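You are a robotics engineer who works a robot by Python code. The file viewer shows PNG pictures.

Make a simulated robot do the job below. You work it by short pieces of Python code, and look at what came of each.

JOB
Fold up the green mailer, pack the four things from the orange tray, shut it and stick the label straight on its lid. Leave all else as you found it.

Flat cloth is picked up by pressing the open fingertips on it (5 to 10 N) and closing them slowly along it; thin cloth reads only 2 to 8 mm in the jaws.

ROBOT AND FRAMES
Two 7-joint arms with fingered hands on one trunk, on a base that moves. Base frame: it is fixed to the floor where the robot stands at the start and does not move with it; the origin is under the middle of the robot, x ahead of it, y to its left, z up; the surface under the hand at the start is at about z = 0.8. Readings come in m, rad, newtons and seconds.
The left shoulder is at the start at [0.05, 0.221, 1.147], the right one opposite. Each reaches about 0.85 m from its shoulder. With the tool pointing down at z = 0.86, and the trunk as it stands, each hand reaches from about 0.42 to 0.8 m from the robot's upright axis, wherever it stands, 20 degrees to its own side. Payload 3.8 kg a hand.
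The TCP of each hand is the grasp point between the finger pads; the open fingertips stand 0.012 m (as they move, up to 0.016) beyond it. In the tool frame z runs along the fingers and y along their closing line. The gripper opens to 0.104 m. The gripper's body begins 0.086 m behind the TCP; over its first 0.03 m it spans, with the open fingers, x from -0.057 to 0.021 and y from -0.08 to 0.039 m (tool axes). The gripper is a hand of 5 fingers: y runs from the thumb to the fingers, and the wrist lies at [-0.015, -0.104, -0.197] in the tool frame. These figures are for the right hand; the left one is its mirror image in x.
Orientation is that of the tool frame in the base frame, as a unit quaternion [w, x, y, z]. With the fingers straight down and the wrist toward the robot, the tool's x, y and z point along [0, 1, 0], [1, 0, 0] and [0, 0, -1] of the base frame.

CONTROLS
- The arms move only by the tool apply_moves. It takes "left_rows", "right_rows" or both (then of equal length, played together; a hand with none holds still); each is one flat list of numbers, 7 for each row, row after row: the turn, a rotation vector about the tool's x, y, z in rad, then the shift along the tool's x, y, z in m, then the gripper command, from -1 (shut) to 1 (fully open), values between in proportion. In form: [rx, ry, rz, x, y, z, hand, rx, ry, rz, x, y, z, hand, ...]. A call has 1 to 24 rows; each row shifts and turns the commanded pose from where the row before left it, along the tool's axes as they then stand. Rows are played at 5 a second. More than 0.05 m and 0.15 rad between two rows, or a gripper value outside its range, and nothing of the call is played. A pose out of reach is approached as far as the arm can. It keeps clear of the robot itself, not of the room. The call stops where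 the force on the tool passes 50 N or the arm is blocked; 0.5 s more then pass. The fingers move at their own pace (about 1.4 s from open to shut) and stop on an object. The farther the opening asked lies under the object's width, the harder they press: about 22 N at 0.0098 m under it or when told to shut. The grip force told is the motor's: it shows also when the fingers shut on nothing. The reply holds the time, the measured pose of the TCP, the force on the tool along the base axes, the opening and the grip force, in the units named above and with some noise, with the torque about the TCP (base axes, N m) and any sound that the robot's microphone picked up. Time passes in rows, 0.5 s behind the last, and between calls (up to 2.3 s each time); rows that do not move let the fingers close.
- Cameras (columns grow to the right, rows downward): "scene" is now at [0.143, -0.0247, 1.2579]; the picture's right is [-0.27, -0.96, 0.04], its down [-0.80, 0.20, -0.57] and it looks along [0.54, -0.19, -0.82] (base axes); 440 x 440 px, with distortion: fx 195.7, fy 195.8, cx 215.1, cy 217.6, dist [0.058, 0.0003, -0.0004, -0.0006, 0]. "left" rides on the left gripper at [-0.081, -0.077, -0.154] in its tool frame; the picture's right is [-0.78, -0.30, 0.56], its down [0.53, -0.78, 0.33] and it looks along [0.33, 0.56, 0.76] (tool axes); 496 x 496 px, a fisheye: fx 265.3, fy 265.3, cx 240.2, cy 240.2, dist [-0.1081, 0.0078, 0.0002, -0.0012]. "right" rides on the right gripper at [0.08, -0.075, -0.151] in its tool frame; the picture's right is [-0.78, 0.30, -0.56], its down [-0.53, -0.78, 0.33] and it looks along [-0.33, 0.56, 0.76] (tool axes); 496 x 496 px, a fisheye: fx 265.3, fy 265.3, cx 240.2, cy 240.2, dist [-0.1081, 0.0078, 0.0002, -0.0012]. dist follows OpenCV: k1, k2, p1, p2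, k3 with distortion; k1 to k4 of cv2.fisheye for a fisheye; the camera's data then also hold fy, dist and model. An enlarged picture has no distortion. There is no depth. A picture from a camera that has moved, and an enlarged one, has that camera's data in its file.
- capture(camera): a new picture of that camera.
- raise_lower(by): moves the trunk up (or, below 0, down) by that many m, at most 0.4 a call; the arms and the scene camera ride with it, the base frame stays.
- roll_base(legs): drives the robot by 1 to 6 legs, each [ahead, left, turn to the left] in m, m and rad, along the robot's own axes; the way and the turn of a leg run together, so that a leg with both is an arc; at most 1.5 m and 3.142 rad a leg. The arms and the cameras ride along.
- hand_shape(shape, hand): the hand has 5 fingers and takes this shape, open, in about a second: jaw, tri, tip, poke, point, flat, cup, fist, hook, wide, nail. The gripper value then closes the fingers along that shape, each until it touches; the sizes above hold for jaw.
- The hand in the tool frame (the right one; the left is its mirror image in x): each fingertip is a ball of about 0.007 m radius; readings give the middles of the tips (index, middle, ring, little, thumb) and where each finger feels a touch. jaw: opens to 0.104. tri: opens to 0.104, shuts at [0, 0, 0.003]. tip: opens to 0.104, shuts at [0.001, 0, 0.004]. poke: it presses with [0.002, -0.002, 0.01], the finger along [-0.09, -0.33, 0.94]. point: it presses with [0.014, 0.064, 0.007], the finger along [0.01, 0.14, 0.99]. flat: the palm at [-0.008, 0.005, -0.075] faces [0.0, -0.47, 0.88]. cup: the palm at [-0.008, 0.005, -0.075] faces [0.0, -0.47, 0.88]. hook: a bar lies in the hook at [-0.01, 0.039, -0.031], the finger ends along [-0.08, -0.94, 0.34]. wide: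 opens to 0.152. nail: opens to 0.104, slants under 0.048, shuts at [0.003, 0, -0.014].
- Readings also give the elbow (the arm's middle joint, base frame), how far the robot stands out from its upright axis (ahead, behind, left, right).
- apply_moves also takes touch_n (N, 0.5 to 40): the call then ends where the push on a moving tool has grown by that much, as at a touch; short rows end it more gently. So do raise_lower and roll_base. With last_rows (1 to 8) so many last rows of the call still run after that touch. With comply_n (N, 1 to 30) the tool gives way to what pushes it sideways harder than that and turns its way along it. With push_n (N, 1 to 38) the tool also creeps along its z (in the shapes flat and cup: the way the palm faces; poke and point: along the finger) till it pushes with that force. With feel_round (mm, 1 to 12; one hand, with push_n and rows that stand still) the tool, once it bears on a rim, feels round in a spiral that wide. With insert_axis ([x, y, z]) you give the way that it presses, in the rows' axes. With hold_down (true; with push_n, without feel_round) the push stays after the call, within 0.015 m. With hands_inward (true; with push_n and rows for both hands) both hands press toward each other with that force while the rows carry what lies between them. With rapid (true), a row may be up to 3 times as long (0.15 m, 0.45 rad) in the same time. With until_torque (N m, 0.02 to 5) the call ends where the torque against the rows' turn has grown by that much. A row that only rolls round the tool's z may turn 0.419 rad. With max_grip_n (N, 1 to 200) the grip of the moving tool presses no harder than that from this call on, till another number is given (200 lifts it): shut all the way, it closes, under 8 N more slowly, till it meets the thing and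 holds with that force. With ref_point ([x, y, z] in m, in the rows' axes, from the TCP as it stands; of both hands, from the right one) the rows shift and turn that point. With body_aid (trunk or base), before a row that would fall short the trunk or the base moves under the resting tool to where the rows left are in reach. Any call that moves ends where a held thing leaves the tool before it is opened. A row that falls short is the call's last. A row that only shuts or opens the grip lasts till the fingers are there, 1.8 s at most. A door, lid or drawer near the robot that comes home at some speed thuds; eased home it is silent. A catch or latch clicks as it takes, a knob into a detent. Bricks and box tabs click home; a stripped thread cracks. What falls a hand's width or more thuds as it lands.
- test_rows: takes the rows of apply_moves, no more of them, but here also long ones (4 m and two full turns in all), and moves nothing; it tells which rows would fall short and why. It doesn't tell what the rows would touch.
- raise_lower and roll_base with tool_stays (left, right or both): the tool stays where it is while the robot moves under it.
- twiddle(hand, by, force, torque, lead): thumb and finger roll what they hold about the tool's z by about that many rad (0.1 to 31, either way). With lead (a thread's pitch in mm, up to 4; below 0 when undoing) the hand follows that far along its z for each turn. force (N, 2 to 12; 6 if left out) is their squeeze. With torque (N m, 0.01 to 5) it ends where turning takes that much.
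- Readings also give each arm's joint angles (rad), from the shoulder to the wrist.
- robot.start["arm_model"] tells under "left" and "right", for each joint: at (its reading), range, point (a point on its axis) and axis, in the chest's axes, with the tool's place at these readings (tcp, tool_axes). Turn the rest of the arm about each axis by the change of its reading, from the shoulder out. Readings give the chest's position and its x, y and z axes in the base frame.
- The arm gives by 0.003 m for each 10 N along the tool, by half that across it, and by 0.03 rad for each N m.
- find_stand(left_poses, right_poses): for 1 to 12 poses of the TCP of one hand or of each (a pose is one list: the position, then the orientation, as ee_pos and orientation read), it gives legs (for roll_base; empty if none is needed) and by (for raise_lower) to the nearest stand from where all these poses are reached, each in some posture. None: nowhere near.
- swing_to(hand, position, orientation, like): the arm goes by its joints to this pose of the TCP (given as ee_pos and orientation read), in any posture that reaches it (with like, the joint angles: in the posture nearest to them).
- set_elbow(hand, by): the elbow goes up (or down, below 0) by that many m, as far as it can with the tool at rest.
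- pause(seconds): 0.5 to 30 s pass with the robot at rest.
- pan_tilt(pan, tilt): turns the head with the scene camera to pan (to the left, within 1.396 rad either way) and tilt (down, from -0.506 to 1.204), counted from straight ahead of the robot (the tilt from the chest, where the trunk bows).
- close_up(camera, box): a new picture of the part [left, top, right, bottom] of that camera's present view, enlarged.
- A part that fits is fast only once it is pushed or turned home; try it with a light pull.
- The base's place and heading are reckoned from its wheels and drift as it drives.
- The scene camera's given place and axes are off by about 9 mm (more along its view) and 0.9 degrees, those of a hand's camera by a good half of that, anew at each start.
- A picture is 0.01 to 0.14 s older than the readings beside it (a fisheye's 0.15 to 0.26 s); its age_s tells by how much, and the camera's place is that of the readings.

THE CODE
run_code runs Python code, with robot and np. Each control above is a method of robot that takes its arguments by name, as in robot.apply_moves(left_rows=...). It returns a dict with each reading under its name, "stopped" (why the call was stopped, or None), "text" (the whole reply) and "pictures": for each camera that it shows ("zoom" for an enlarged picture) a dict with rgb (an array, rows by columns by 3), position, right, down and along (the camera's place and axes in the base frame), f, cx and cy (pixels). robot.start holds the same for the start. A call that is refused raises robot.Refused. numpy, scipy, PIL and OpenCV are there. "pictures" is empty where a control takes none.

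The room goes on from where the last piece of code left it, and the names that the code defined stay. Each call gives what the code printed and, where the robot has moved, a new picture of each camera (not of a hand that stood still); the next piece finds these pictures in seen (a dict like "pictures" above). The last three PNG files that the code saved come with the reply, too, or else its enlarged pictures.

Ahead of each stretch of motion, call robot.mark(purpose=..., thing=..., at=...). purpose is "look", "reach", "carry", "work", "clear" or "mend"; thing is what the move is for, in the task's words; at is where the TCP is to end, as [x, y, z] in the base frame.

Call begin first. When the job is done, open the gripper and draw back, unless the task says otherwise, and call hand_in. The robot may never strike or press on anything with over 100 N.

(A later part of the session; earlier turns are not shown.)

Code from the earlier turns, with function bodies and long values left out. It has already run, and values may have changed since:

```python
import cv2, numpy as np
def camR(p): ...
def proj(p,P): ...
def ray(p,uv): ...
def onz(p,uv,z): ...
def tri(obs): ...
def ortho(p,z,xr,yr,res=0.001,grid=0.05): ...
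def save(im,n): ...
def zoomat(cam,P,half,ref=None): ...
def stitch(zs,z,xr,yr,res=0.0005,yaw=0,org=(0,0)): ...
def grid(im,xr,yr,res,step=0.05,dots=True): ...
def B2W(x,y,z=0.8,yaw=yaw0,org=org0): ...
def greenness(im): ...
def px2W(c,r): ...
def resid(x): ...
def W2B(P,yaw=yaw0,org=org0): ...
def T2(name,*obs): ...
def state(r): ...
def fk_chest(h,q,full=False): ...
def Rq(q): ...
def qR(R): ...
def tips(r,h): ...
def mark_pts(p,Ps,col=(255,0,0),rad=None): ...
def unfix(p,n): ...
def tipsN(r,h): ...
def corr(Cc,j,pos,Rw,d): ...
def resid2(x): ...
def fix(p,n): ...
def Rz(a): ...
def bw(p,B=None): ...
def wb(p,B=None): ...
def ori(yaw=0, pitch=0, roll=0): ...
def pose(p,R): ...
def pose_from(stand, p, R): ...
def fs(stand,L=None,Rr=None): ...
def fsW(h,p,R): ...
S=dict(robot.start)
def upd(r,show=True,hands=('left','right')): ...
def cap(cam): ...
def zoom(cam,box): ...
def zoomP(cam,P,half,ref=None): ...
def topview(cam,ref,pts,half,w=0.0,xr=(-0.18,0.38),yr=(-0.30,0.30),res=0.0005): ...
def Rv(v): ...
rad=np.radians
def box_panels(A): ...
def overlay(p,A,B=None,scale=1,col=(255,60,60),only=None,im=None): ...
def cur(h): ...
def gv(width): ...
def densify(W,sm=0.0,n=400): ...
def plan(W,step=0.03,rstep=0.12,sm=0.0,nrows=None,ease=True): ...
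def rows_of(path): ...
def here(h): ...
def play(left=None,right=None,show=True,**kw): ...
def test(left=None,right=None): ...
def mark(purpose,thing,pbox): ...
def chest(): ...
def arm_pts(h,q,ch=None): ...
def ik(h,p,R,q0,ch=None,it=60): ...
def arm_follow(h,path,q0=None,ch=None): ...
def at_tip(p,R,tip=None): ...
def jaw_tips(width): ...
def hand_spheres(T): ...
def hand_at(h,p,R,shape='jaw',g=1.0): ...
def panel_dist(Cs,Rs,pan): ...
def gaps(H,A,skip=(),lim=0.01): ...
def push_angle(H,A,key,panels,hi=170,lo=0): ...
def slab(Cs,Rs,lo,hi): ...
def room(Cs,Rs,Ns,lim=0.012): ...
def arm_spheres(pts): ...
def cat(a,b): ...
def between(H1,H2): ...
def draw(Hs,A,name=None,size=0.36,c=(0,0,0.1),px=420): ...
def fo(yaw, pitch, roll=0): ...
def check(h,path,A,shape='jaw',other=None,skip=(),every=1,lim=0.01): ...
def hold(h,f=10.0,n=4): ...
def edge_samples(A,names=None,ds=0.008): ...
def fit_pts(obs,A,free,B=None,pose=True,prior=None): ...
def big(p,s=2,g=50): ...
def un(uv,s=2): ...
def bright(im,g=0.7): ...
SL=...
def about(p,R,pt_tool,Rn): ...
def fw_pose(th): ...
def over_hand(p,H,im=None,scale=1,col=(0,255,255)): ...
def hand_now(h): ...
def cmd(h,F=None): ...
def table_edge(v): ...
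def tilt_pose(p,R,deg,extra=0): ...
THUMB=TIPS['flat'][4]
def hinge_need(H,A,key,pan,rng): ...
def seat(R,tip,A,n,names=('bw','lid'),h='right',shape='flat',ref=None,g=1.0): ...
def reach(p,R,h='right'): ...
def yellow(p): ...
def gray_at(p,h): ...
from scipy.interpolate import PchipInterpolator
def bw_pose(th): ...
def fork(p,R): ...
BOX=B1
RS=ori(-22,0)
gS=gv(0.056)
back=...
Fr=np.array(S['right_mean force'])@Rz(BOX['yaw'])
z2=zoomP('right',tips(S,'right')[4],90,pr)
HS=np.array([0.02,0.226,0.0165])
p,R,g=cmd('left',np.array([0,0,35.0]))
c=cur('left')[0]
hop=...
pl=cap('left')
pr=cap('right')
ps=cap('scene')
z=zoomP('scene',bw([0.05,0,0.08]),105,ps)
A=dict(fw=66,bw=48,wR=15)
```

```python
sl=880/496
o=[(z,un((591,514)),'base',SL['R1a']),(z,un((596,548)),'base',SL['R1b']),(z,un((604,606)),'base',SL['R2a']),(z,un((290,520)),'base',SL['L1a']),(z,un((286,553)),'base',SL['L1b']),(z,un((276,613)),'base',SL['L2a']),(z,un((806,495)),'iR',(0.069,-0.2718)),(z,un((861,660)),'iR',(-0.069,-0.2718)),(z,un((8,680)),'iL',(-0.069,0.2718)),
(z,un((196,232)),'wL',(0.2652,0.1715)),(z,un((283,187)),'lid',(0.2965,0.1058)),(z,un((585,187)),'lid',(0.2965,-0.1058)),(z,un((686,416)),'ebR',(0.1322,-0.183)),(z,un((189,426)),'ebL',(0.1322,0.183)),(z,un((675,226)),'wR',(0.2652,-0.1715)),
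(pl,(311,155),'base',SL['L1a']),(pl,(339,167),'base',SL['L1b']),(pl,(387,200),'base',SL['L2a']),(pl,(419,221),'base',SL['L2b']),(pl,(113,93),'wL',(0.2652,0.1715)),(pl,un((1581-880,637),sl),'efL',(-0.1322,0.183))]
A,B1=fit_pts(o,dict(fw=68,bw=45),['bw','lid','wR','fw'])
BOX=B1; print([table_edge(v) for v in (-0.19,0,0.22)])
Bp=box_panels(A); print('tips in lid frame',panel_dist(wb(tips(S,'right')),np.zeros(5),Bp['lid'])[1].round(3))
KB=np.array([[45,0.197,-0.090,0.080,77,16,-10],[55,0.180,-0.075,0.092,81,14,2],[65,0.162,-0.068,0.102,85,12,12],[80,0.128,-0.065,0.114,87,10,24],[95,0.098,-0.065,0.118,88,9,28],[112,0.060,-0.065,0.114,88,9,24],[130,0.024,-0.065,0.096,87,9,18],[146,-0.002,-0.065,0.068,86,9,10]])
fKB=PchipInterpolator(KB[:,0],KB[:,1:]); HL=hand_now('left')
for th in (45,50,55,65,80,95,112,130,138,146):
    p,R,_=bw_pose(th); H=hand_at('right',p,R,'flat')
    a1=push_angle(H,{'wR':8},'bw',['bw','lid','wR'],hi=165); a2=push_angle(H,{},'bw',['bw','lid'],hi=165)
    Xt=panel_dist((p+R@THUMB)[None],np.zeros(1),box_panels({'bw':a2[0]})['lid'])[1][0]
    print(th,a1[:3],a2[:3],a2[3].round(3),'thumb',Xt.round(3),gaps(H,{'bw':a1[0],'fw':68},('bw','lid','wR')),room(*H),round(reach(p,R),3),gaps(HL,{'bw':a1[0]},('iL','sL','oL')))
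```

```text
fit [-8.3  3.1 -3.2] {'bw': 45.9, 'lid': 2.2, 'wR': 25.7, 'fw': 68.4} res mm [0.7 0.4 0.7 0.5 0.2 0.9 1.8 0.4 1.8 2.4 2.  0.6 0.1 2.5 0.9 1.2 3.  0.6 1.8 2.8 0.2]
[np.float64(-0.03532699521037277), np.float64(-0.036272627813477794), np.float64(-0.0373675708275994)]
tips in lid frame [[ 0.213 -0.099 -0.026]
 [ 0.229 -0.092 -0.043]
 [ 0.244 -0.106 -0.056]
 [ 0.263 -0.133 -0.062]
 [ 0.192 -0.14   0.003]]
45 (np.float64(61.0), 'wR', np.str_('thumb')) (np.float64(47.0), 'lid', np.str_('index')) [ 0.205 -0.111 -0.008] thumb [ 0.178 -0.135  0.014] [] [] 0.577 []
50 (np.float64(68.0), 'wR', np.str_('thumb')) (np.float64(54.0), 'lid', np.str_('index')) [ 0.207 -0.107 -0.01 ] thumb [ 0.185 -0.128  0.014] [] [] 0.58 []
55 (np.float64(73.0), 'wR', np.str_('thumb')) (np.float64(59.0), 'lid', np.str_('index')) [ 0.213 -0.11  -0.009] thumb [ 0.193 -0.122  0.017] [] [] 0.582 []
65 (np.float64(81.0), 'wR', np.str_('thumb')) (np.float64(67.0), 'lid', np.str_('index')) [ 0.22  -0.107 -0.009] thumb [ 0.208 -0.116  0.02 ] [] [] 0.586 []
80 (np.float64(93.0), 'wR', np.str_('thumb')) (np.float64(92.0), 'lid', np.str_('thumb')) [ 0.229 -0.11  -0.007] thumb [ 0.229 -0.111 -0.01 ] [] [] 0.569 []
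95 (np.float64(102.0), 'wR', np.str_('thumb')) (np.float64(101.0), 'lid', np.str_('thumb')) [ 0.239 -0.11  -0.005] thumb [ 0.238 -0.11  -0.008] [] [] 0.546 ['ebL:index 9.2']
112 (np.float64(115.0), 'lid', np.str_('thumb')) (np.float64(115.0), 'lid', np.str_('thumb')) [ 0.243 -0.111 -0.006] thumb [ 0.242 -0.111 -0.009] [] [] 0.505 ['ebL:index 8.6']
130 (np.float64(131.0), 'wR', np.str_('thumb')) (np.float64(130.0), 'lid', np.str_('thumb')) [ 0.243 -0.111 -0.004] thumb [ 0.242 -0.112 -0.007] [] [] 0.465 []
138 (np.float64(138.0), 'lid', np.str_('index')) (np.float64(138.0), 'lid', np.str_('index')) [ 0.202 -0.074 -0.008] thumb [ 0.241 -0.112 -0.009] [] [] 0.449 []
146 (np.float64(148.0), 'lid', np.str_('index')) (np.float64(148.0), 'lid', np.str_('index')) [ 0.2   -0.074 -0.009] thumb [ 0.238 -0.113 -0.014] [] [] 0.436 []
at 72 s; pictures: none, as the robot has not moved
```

```python
KT=np.array([[46,0.116,-0.140,77,16,-12],[56,0.116,-0.118,79,15,-7],[68,0.116,-0.100,82,13,0],[80,0.116,-0.092,86,10,5],[100,0.118,-0.09,88,9,10],[130,0.120,-0.09,86,8,5],[150,0.120,-0.09,82,8,0]])
fKT=PchipInterpolator(KT[:,0],KT[:,1:])
def bw2(th):
    r_,v_,yaw,pit,rl=fKT(th); t=rad(th); e=np.array([np.cos(t),0,np.sin(t)]); n=np.array([np.sin(t),0,-np.cos(t)]); R=fo(yaw,pit,rl)
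    off=np.interp(th,[46,56,68],[-0.003,0.005,0.009])
    return (at_tip(np.array([0.0755,v_,0])+r_*e+off*n,R,THUMB),R,1.0)
print(bw2(46)[0],cur('right')[0])
for th in (46,51,56,62,68,80,95,112,130,140,150):
    p,R,_=bw2(th); H=hand_at('right',p,R,'flat')
    a1=push_angle(H,{'wR':22},'bw',['bw','lid','wR'],hi=165); a2=push_angle(H,{},'bw',['bw','lid'],hi=165)
    print(th,a1[:3],a2[:3],a2[3].round(3),gaps(H,{'bw':a1[0],'fw':68},('bw','lid','wR')),room(*H),round(reach(p,R),3))
arc=plan([here('right')]+[bw2(t) for t in list(range(52,100,6))+list(range(100,141,8))],step=0.016,sm=0.01); test(right=arc)
```

```text
[ 0.1981 -0.1895  0.0346] [ 0.199  -0.1885  0.035 ]
46 (np.float64(46.0), 'wR', np.str_('thumb')) (np.float64(40.0), 'lid', np.str_('index')) [ 0.219 -0.109 -0.007] [] [] 0.593
51 (np.float64(52.0), 'wR', np.str_('thumb')) (np.float64(46.0), 'lid', np.str_('index')) [ 0.219 -0.108 -0.01 ] [] [] 0.592
56 (np.float64(57.0), 'wR', np.str_('thumb')) (np.float64(50.0), 'lid', np.str_('index')) [ 0.221 -0.11  -0.009] [] [] 0.591
62 (np.float64(64.0), 'wR', np.str_('thumb')) (np.float64(63.0), 'lid', np.str_('thumb')) [ 0.193 -0.107 -0.007] [] [] 0.588
68 (np.float64(70.0), 'wR', np.str_('thumb')) (np.float64(69.0), 'lid', np.str_('thumb')) [ 0.194 -0.109 -0.007] [] [] 0.586
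80 (np.float64(82.0), 'lid', np.str_('thumb')) (np.float64(82.0), 'lid', np.str_('thumb')) [ 0.198 -0.111 -0.009] [] [] 0.578
95 (np.float64(97.0), 'lid', np.str_('thumb')) (np.float64(97.0), 'lid', np.str_('thumb')) [ 0.2   -0.109 -0.011] [] [] 0.557
112 (np.float64(113.0), 'lid', np.str_('thumb')) (np.float64(113.0), 'lid', np.str_('thumb')) [ 0.202 -0.109 -0.011] [] [] 0.522
130 (np.float64(130.0), 'lid', np.str_('thumb')) (np.float64(130.0), 'lid', np.str_('thumb')) [ 0.197 -0.09  -0.008] [] [] 0.484
140 (np.float64(140.0), 'lid', np.str_('thumb')) (np.float64(140.0), 'lid', np.str_('thumb')) [ 0.197 -0.089 -0.009] [] [] 0.465
150 (np.float64(150.0), 'lid', np.str_('thumb')) (np.float64(150.0), 'lid', np.str_('thumb')) [ 0.197 -0.089 -0.009] [] [] 0.447
TEST 14 rows: every row is in reach
right fingertips at the last pose, as now bent (base frame): [[0.398, -0.18, 0.867], [0.423, -0.182, 0.86], [0.437, -0.201, 0.858], [0.446, -0.232, 0.867], [0.354, -0.207, 0.883]]
at 72 s; pictures: scene
```

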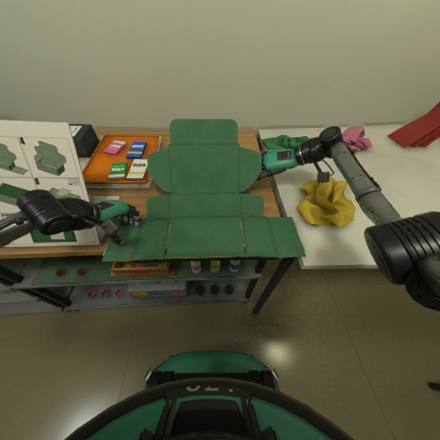

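```python
mark('work','green mailer',bw2(148)[0])
r=play(right=arc+[arc[-1]]*2); print(np.array(S['right_mean force'])@Rz(BOX['yaw']), S['right_fingertips'])
pl=cap('left'); pr=cap('right'); ps=cap('scene'); z=zoomP('scene',bw([0.0,0,0.05]),110,ps)
A=dict(fw=68,bw=136,lid=6,wR=15)
save(np.hstack([bright(overlay(z,A,scale=2)),bright(cv2.resize(overlay(pl,A,scale=2),(880,880)))]),'z1.png')
```

```text
t 76.0 stopped: None
  left box [0.0151 0.2217 0.0139] F [ 1.1845 -0.638  24.8   ] w 0.056 gf 1.5 q [0.396, 1.173, -0.559, 2.14, 0.791, -0.981, 0.527]
  right box [ 0.0214 -0.1419  0.0274] F [0.6857 0.458  2.6   ] w 0.0 gf 0.1 q [0.635, 0.614, -0.466, 1.658, 1.45, -1.428, -0.972]
  | left_mean force: [0.8, -1.97, 24.93]
  | left_touch: [[-0.0097, 0.0433, 0.0105], [0.0095, 0.0334, 0.0107], -, -, [-0.003, -0.0363, 0.0107]]
  | right_mean force: [1.8, 0.36, 2.32]
  | right_touch: [-, -, -, -, [0.0484, 0.0588, -0.0406]]
  | right joints allow a turn about the tool's z of: [2.618, -2.269]
  err right [-0.7804  0.5668 -0.4241] mm 0.7 deg
[1.5732 0.9458 2.32  ] [[0.0114, 0.0978, -0.0255], [-0.0101, 0.1062, -0.0192], [-0.0313, 0.0949, -0.0203], [-0.0536, 0.0729, -0.033], [0.0411, 0.0569, -0.0486]]
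at 76 s; pictures: scene, right, z1.png
```

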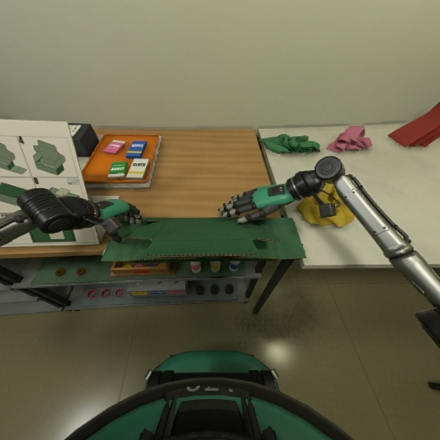

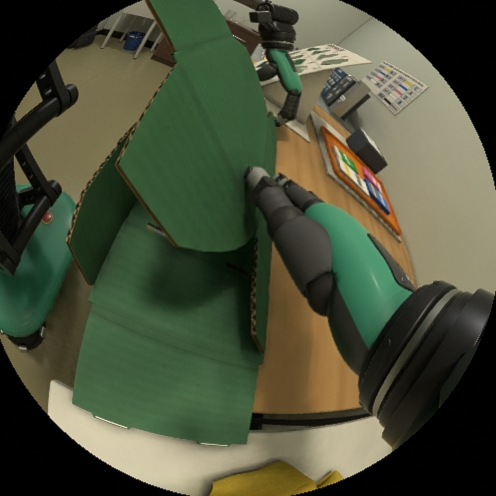

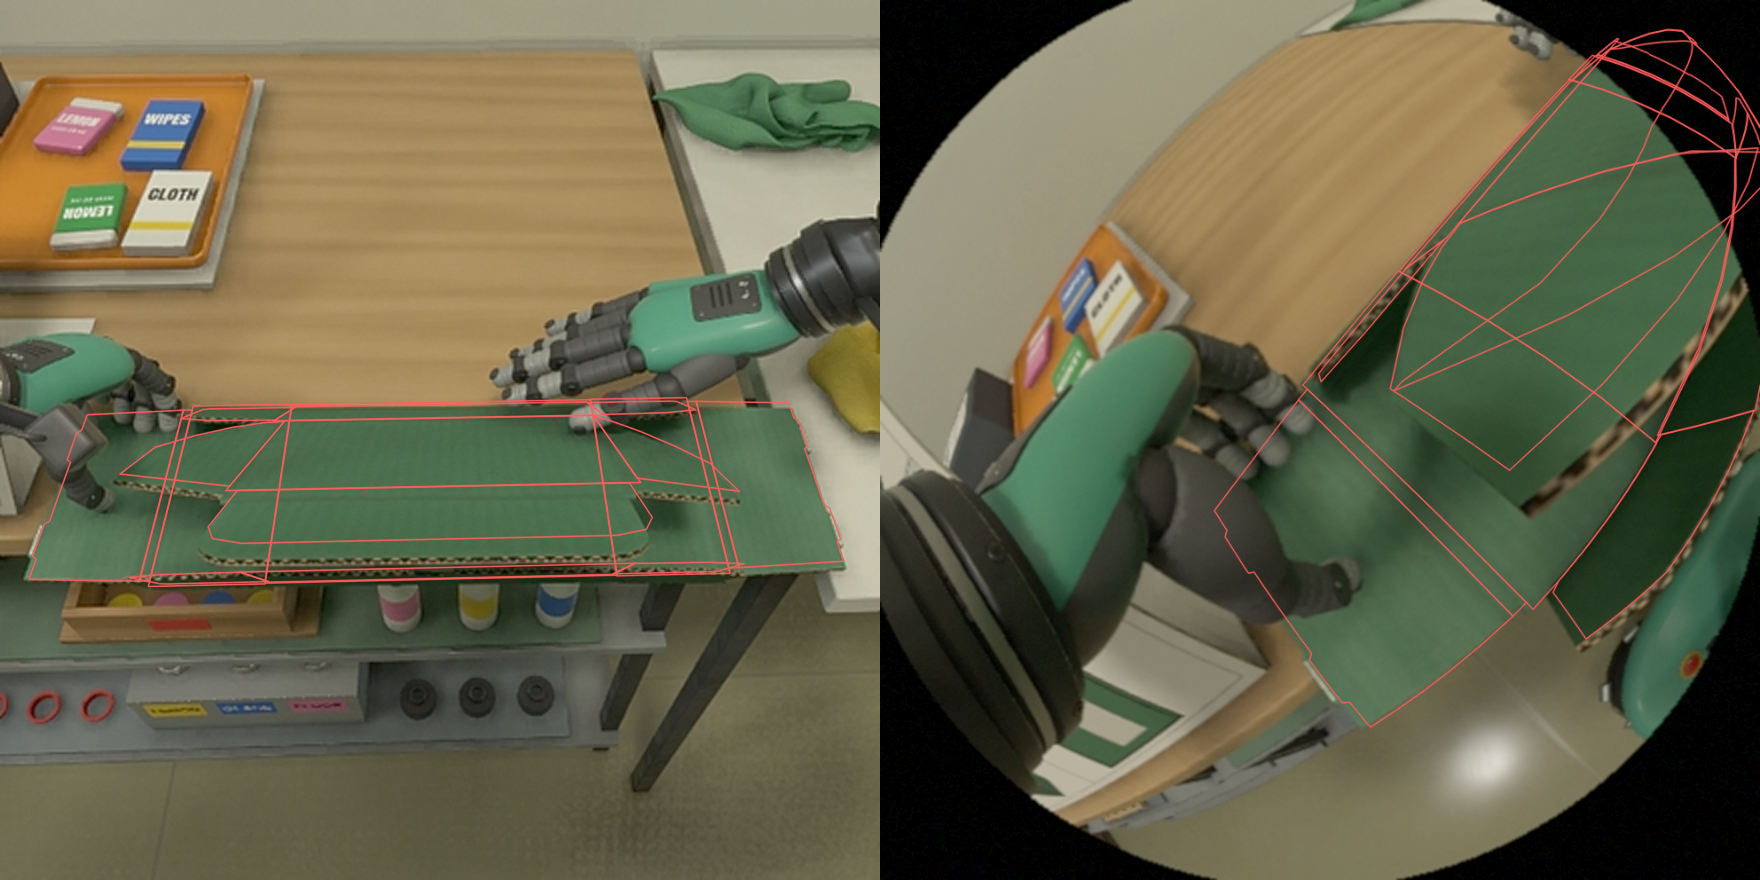

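```python
z2=zoom('right',[150,170,350,370]); z3=zoom('left',[220,100,400,280])
save(np.hstack([bright(overlay(z2,A,scale=1.8,only=['bw','ebR','oR','base','lid'])),bright(overlay(z3,A,scale=1.8,only=['bw','ebL','oL','lid','wL']))]),'z1.png')
```

```text
at 76 s; pictures: z1.png
```

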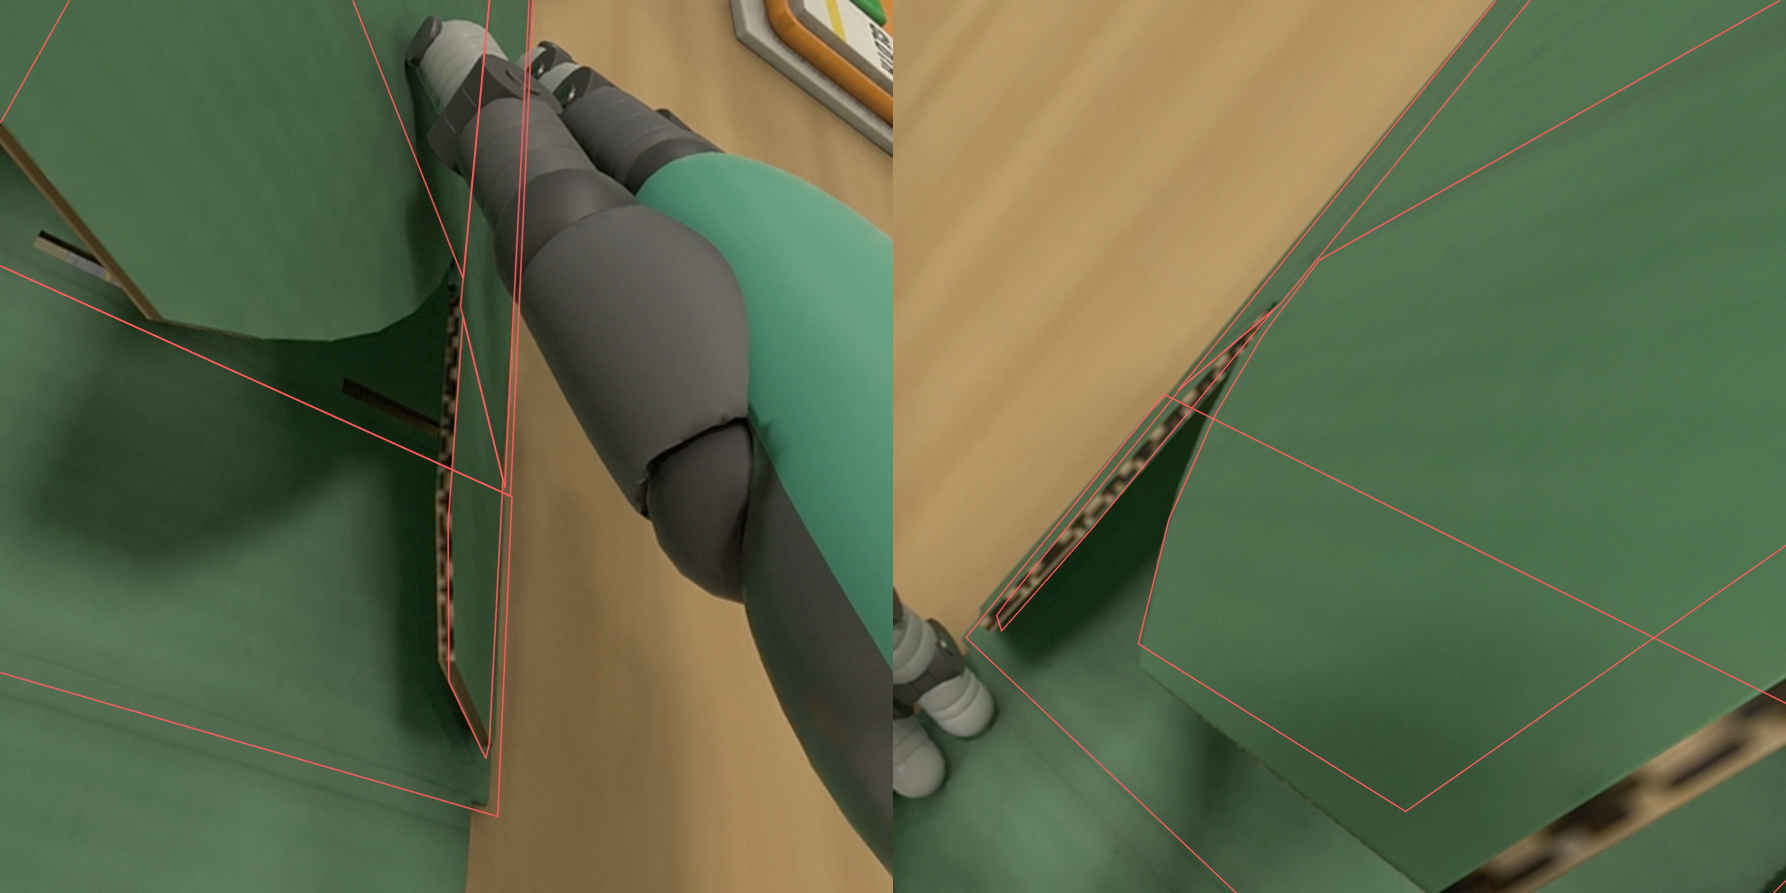

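```python
arc=plan([here('right'),bw2(144)],nrows=2,ease=False)
r=play(right=arc+[arc[-1]]*3); print(np.array(S['right_mean force'])@Rz(BOX['yaw']), S['right_fingertips'])
z2=zoom('right',[150,170,350,370]); z3=zoom('left',[220,100,400,280]); A=dict(fw=68,bw=136,lid=20,wR=15)
save(np.hstack([bright(overlay(z2,A,scale=1.8,only=['bw','ebR','oR','base','lid'])),bright(overlay(z3,A,scale=1.8,only=['bw','ebL','oL','lid','wL']))]),'z1.png')
```

```text
t 77.5 stopped: None
  left box [0.015  0.2219 0.0138] F [ 1.7226 -0.6577 24.1   ] w 0.0562 gf 0.4 q [0.401, 1.171, -0.559, 2.138, 0.796, -0.988, 0.524]
  right box [ 0.0171 -0.1441  0.0232] F [0.7799 0.4917 3.4   ] w 0.0 gf 0.1 q [0.609, 0.627, -0.464, 1.688, 1.435, -1.408, -0.972]
  | left_mean force: [1.57, -1.14, 25.26]
  | left_touch: [[-0.0096, 0.0441, 0.0112], [0.0074, 0.0323, 0.011], -, -, [-0.0032, -0.0363, 0.0121]]
  | right_mean force: [0.32, 0.07, 4.55]
  | right_touch: [-, -, -, -, [0.0467, 0.0587, -0.0402]]
  | right joints allow a turn about the tool's z of: [2.618, -2.443]
  err right [ 0.1953 -1.1718  0.934 ] mm 0.3 deg
[0.2777 0.1738 4.55  ] [[0.0114, 0.0978, -0.0255], [-0.0101, 0.1062, -0.0192], [-0.0313, 0.0949, -0.0203], [-0.0541, 0.0738, -0.0329], [0.0395, 0.0563, -0.0476]]
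at 78 s; pictures: scene, right, z1.png
```

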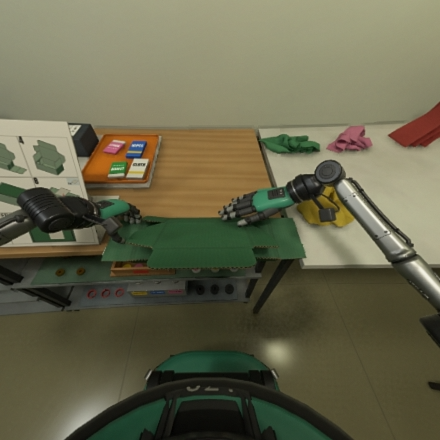

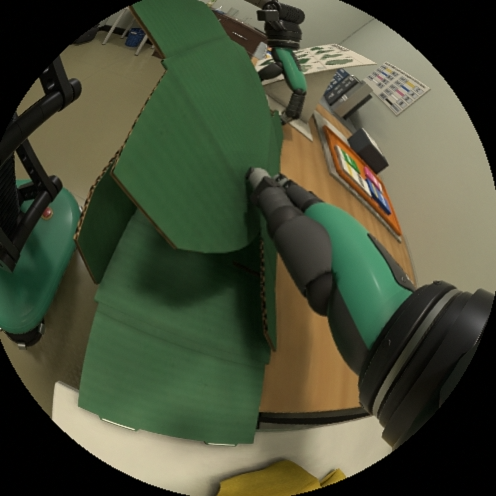

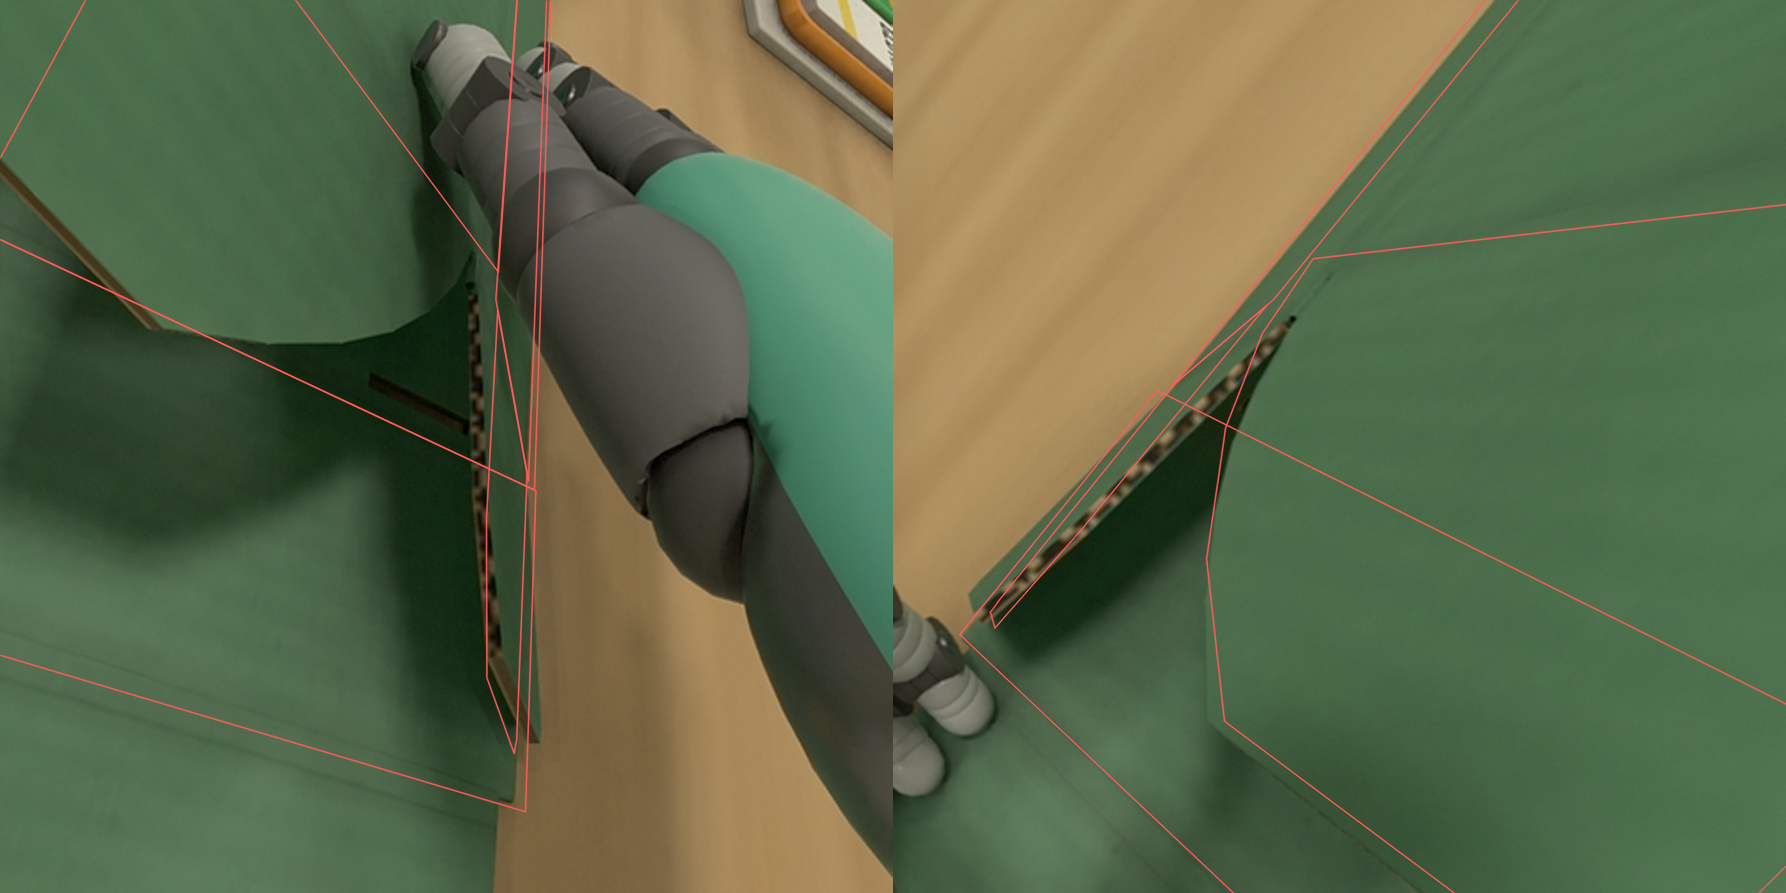

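```python
arc=plan([here('right')]+[bw2(t) for t in (136,124,112,100,90,80,70,62)],step=0.022,sm=0.01)
mark('clear','green mailer',arc[-1][0])
r=play(right=arc+[arc[-1]]*2); print(np.array(S['right_mean force'])@Rz(BOX['yaw']))
pl=cap('left'); pr=cap('right'); ps=cap('scene'); z=zoomP('scene',bw([0.05,0,0.08]),105,ps)
A=dict(fw=68,bw=72,lid=5,wR=15)
save(np.hstack([bright(overlay(z,A,scale=2)),bright(cv2.resize(overlay(pr,A,scale=2),(880,880)))]),'z1.png'); save(bright(overlay(pl,A,scale=2)),'z2.png')
```

```text
t 80.7 stopped: None
  left box [0.0151 0.2219 0.0138] F [ 3.0687 -1.4503 25.8   ] w 0.0562 gf 0.3 q [0.4, 1.171, -0.559, 2.138, 0.796, -0.986, 0.525]
  right box [ 0.1741 -0.1536  0.0426] F [-0.0604 -0.1279  0.8   ] w 0.0 gf 0.0 q [1.066, 0.339, -0.492, 0.874, 1.438, -1.403, -1.375]
  | left_mean force: [1.93, -1.46, 25.21]
  | left_touch: [[-0.0105, 0.0429, 0.0115], [0.0075, 0.0328, 0.0106], -, -, [-0.0033, -0.0363, 0.0117]]
  | right_mean force: [0.15, -0.07, -0.17]
  | right joints allow a turn about the tool's z of: [3.491, -0.349]
  err right [0.6158 2.7038 0.2864] mm 0.4 deg
[ 0.1648 -0.0153 -0.17  ]
at 81 s; pictures: scene, right, z1.png, z2.png
```

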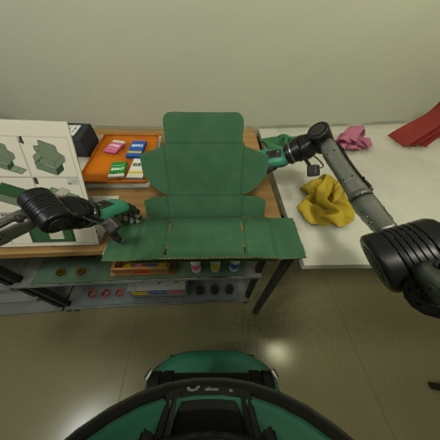

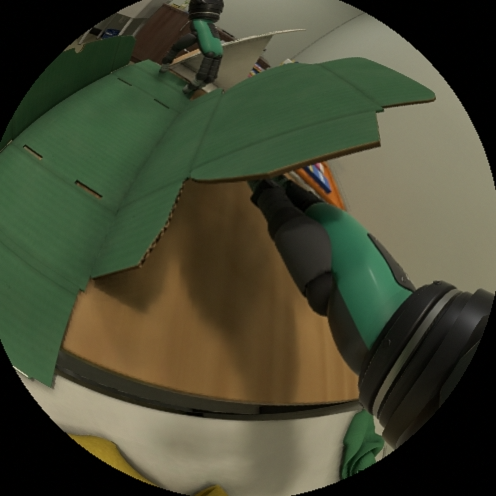

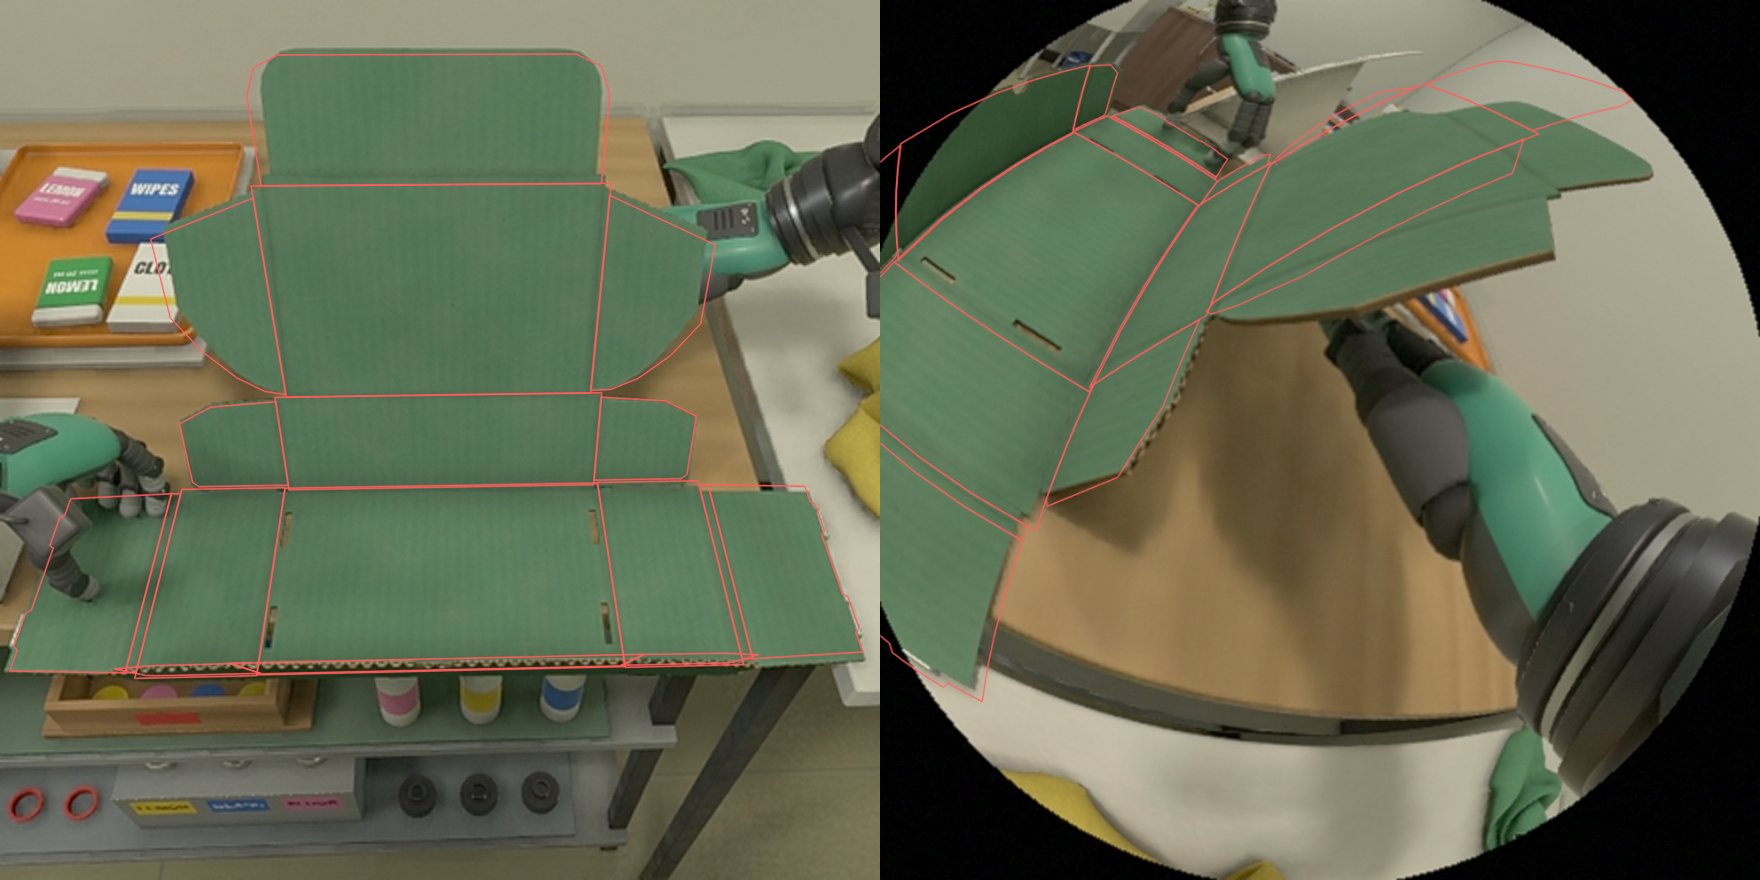

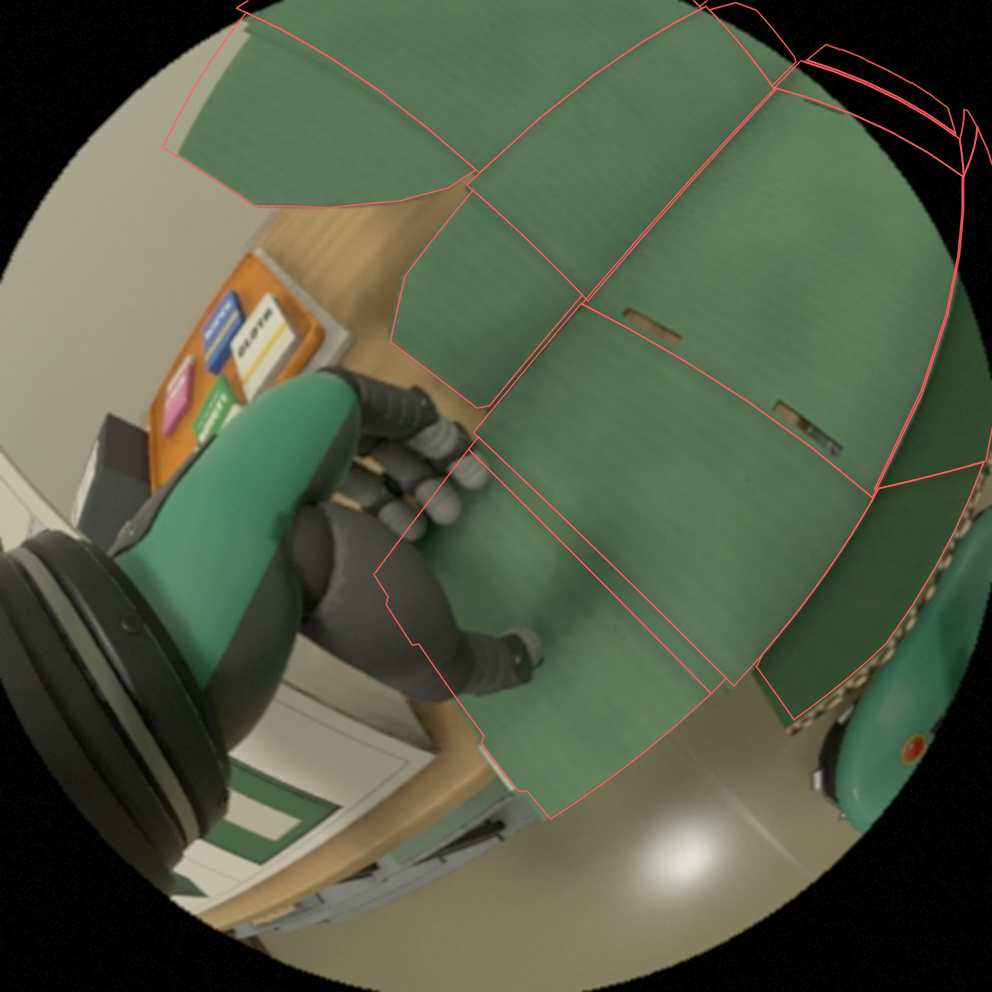

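```python
sl=880/496
o=[(z,un((593,510)),'base',SL['R1a']),(z,un((597,545)),'base',SL['R1b']),(z,un((604,602)),'base',SL['R2a']),(z,un((609,643)),'base',SL['R2b']),(z,un((289,512)),'base',SL['L1a']),(z,un((284,547)),'base',SL['L1b']),(z,un((274,606)),'base',SL['L2a']),(z,un((806,492)),'iR',(0.069,-0.2718)),(z,un((864,659)),'iR',(-0.069,-0.2718)),(z,un((6,671)),'iL',(-0.069,0.2718)),
(z,un((164,229)),'wL',(0.2652,0.1715)),(z,un((261,174)),'lid',(0.2965,0.1058)),(z,un((606,174)),'lid',(0.2965,-0.1058)),(z,un((696,413)),'ebR',(0.1322,-0.183)),(z,un((179,421)),'ebL',(0.1322,0.183)),(z,un((706,232)),'wR',(0.2652,-0.1715)),
(pl,un((178,153)),'wL',(0.2652,0.1715)),(pl,un((391,342)),'ebL',(0.1322,0.183)),(pl,un((790,731)),'efL',(-0.1322,0.183)),(pr,un((1553-880,252),sl),'wR',(0.2652,-0.1715)),(pr,un((1560-880,192),sl),'lid',(0.2965,-0.1058)),(pr,un((1123-880,472),sl),'ebR',(0.1322,-0.183)),(pr,un((1203-880,316),sl),'bw',(0.152,-0.1135))]
A,B1=fit_pts(o,dict(fw=68,bw=71,wR=20),['bw','lid','wR','fw']); BOX=B1
p,R,g=here('right'); Rn=ori(72,8)
out=plan([(p,R,g),(p+[0.0,-0.07,0.0],R,g),(np.array([0.105,-0.275,0.075]),Rn,g)],step=0.03,sm=0.03)
check('right',out,A,'flat'); test(right=out)
```

```text
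fit [-2.9  0.8 -0.6] {'bw': 68.5, 'lid': -1.3, 'wR': 13.5, 'fw': 67.5} res mm [0.8 1.6 0.4 0.5 0.2 0.7 0.4 0.3 0.8 0.4 1.1 0.8 0.7 3.8 1.1 0.9 1.1 0.8 0.5 1.7 1.2 3.8 1.1]
0 [ 0.179 -0.153  0.043] [] []  [ 1.07  0.34 -0.49  0.87  1.44 -1.4  -1.38] 
1 [ 0.179 -0.166  0.043] [] []  [ 1.08  0.35 -0.48  0.85  1.45 -1.42 -1.4 ] 
2 [ 0.179 -0.194  0.043] [] []  [ 1.09  0.38 -0.47  0.8   1.46 -1.45 -1.45] 
3 [ 0.176 -0.22   0.044] [] []  [ 1.1   0.42 -0.45  0.78  1.48 -1.48 -1.48] 
4 [ 0.157 -0.238  0.052] [] []  [ 1.01  0.5  -0.43  0.97  1.48 -1.49 -1.36] 
5 [ 0.136 -0.253  0.061] [] []  [ 0.92  0.59 -0.4   1.14  1.49 -1.49 -1.24] 
6 [ 0.115 -0.268  0.07 ] [] []  [ 0.85  0.66 -0.37  1.29  1.5  -1.49 -1.13] 
7 [ 0.105 -0.275  0.075] [] []  [ 0.82  0.7  -0.35  1.35  1.5  -1.49 -1.08] 
TEST 7 rows: every row is in reach
right fingertips at the last pose, as now bent (base frame): [[0.442, -0.34, 0.913], [0.466, -0.347, 0.908], [0.475, -0.369, 0.907], [0.478, -0.401, 0.917], [0.393, -0.356, 0.929]]
at 81 s; pictures: scene
```

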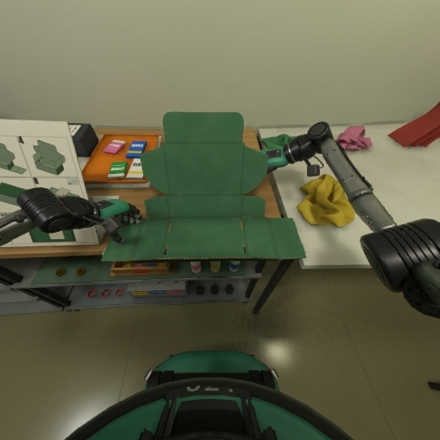

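```python
ps=cap('scene'); pl=cap('left'); pr=cap('right')
save(big(ps),'a.png'); save(bright(big(pl)),'b.png'); save(bright(big(pr)),'c.png')
```

```text
at 81 s; pictures: a.png, b.png, c.png
```

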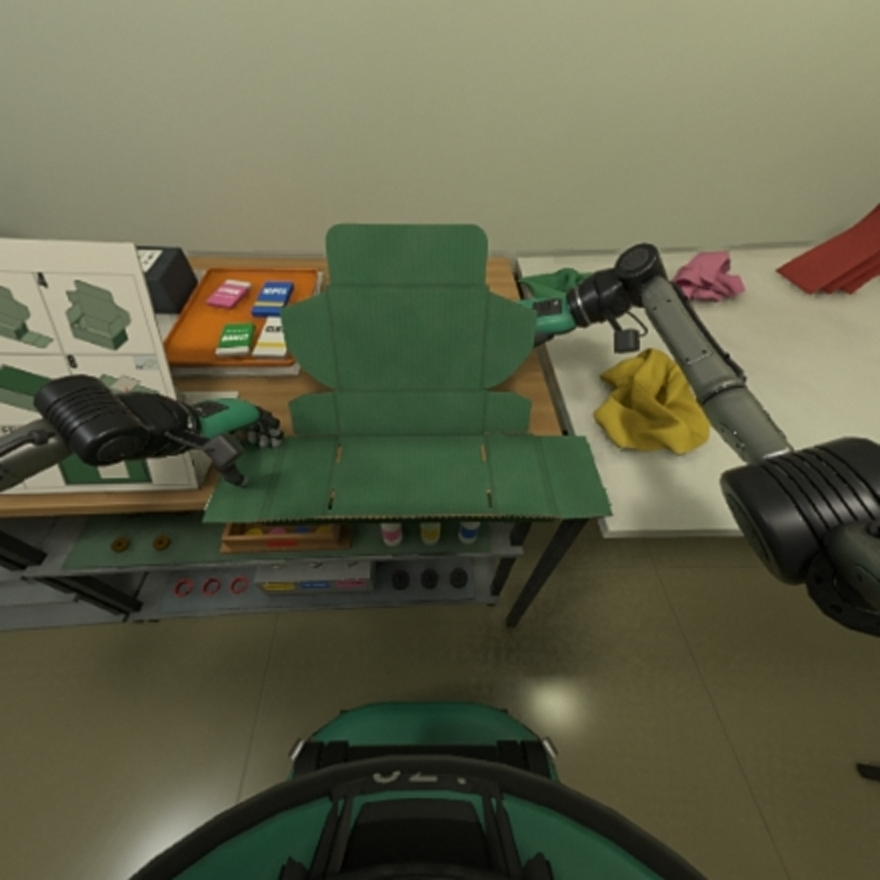

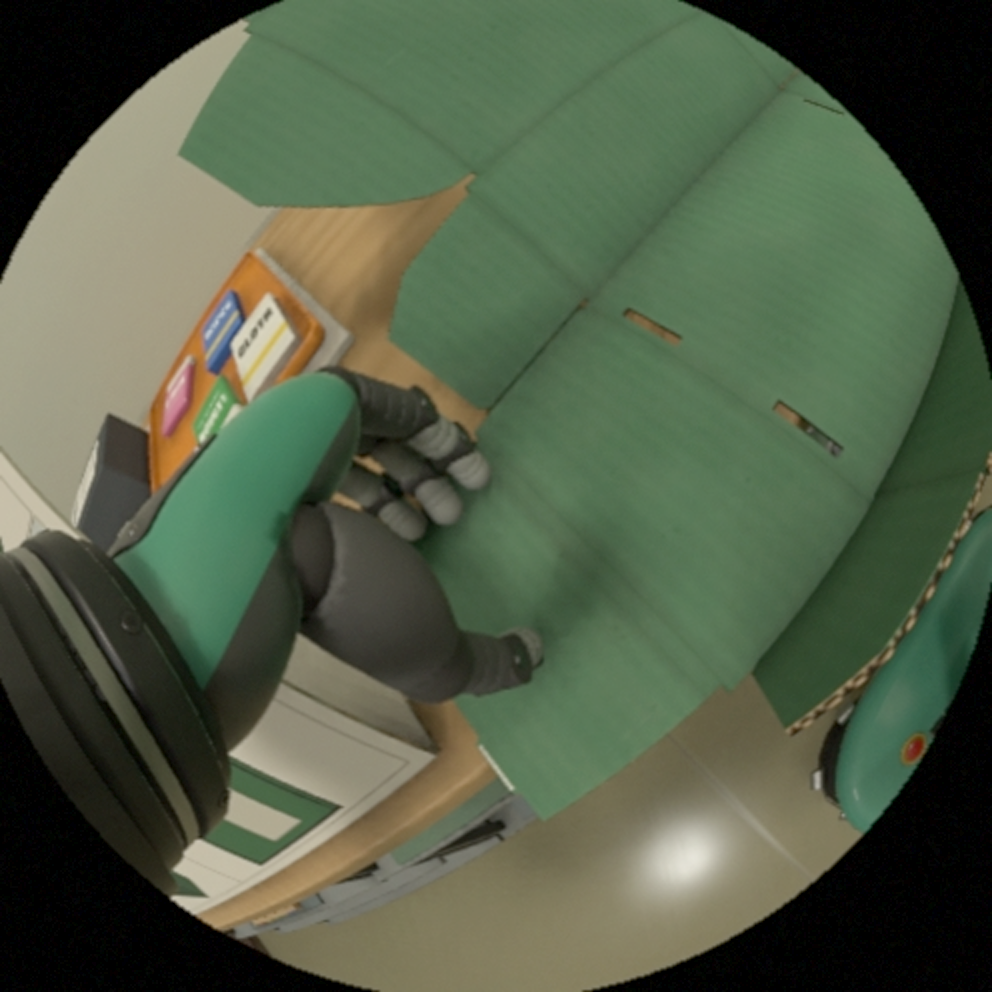

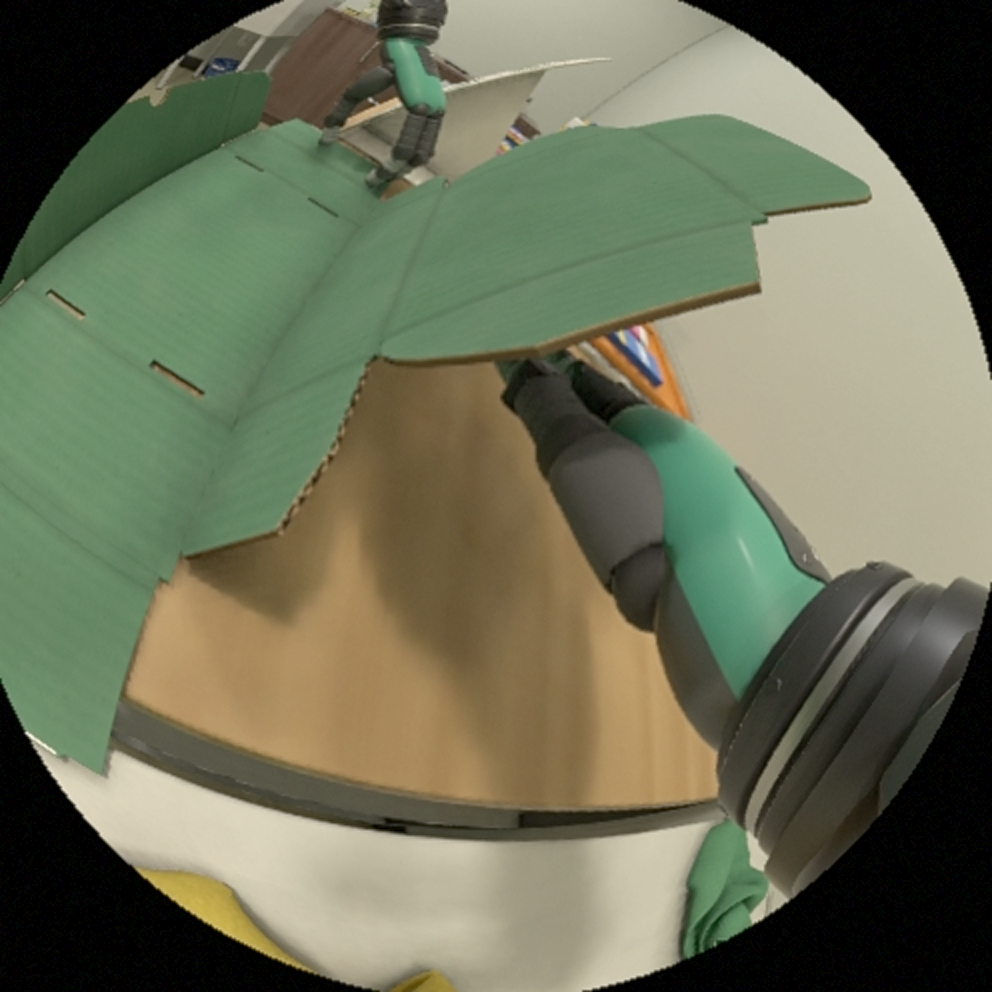

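```python
mark('reach','back right ear of the green mailer',out[-1][0])
r=play(right=out)
r=robot.hand_shape(shape='point',hand='right'); upd(r)
print(S['right_fingertips'])
```

```text
t 82.5 stopped: None
  left box [0.0157 0.2213 0.0138] F [ 2.712  -0.7036 25.4   ] w 0.0562 gf 0.3 q [0.4, 1.169, -0.562, 2.135, 0.792, -0.984, 0.524]
  right box [ 0.105  -0.2745  0.0744] F [0.3752 0.1386 0.7   ] w 0.0 gf 0.0 q [0.81, 0.71, -0.358, 1.361, 1.504, -1.477, -1.075]
  | left_touch: [[-0.0105, 0.0426, 0.0116], [0.0083, 0.0328, 0.0114], -, -, [-0.0029, -0.0369, 0.0118]]
  | right joints allow a turn about the tool's z of: [2.443, -1.92]
  err right [-0.0395  0.4802 -0.6   ] mm 0.5 deg
t 83.4 stopped: None
  left box [0.0158 0.2213 0.0138] F [ 1.9514 -0.6648 24.2   ] w 0.0562 gf 0.4 q [0.4, 1.169, -0.562, 2.135, 0.792, -0.984, 0.524]
  right box [ 0.1054 -0.2745  0.0745] F [-0.6178  0.518  -0.1   ] w 0.0 gf 0.2 q [0.813, 0.709, -0.36, 1.358, 1.506, -1.478, -1.075]
  | left_touch: [[-0.0095, 0.0431, 0.011], [0.0075, 0.0332, 0.0103], -, -, [-0.0024, -0.0374, 0.012]]
[[0.0135, 0.0673, -0.0021], [-0.0096, -0.0078, -0.0527], [-0.0244, -0.0094, -0.0561], [-0.0382, -0.0114, -0.0614], [0.0178, 0.0332, -0.0264]]
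at 83 s; pictures: scene, right
```

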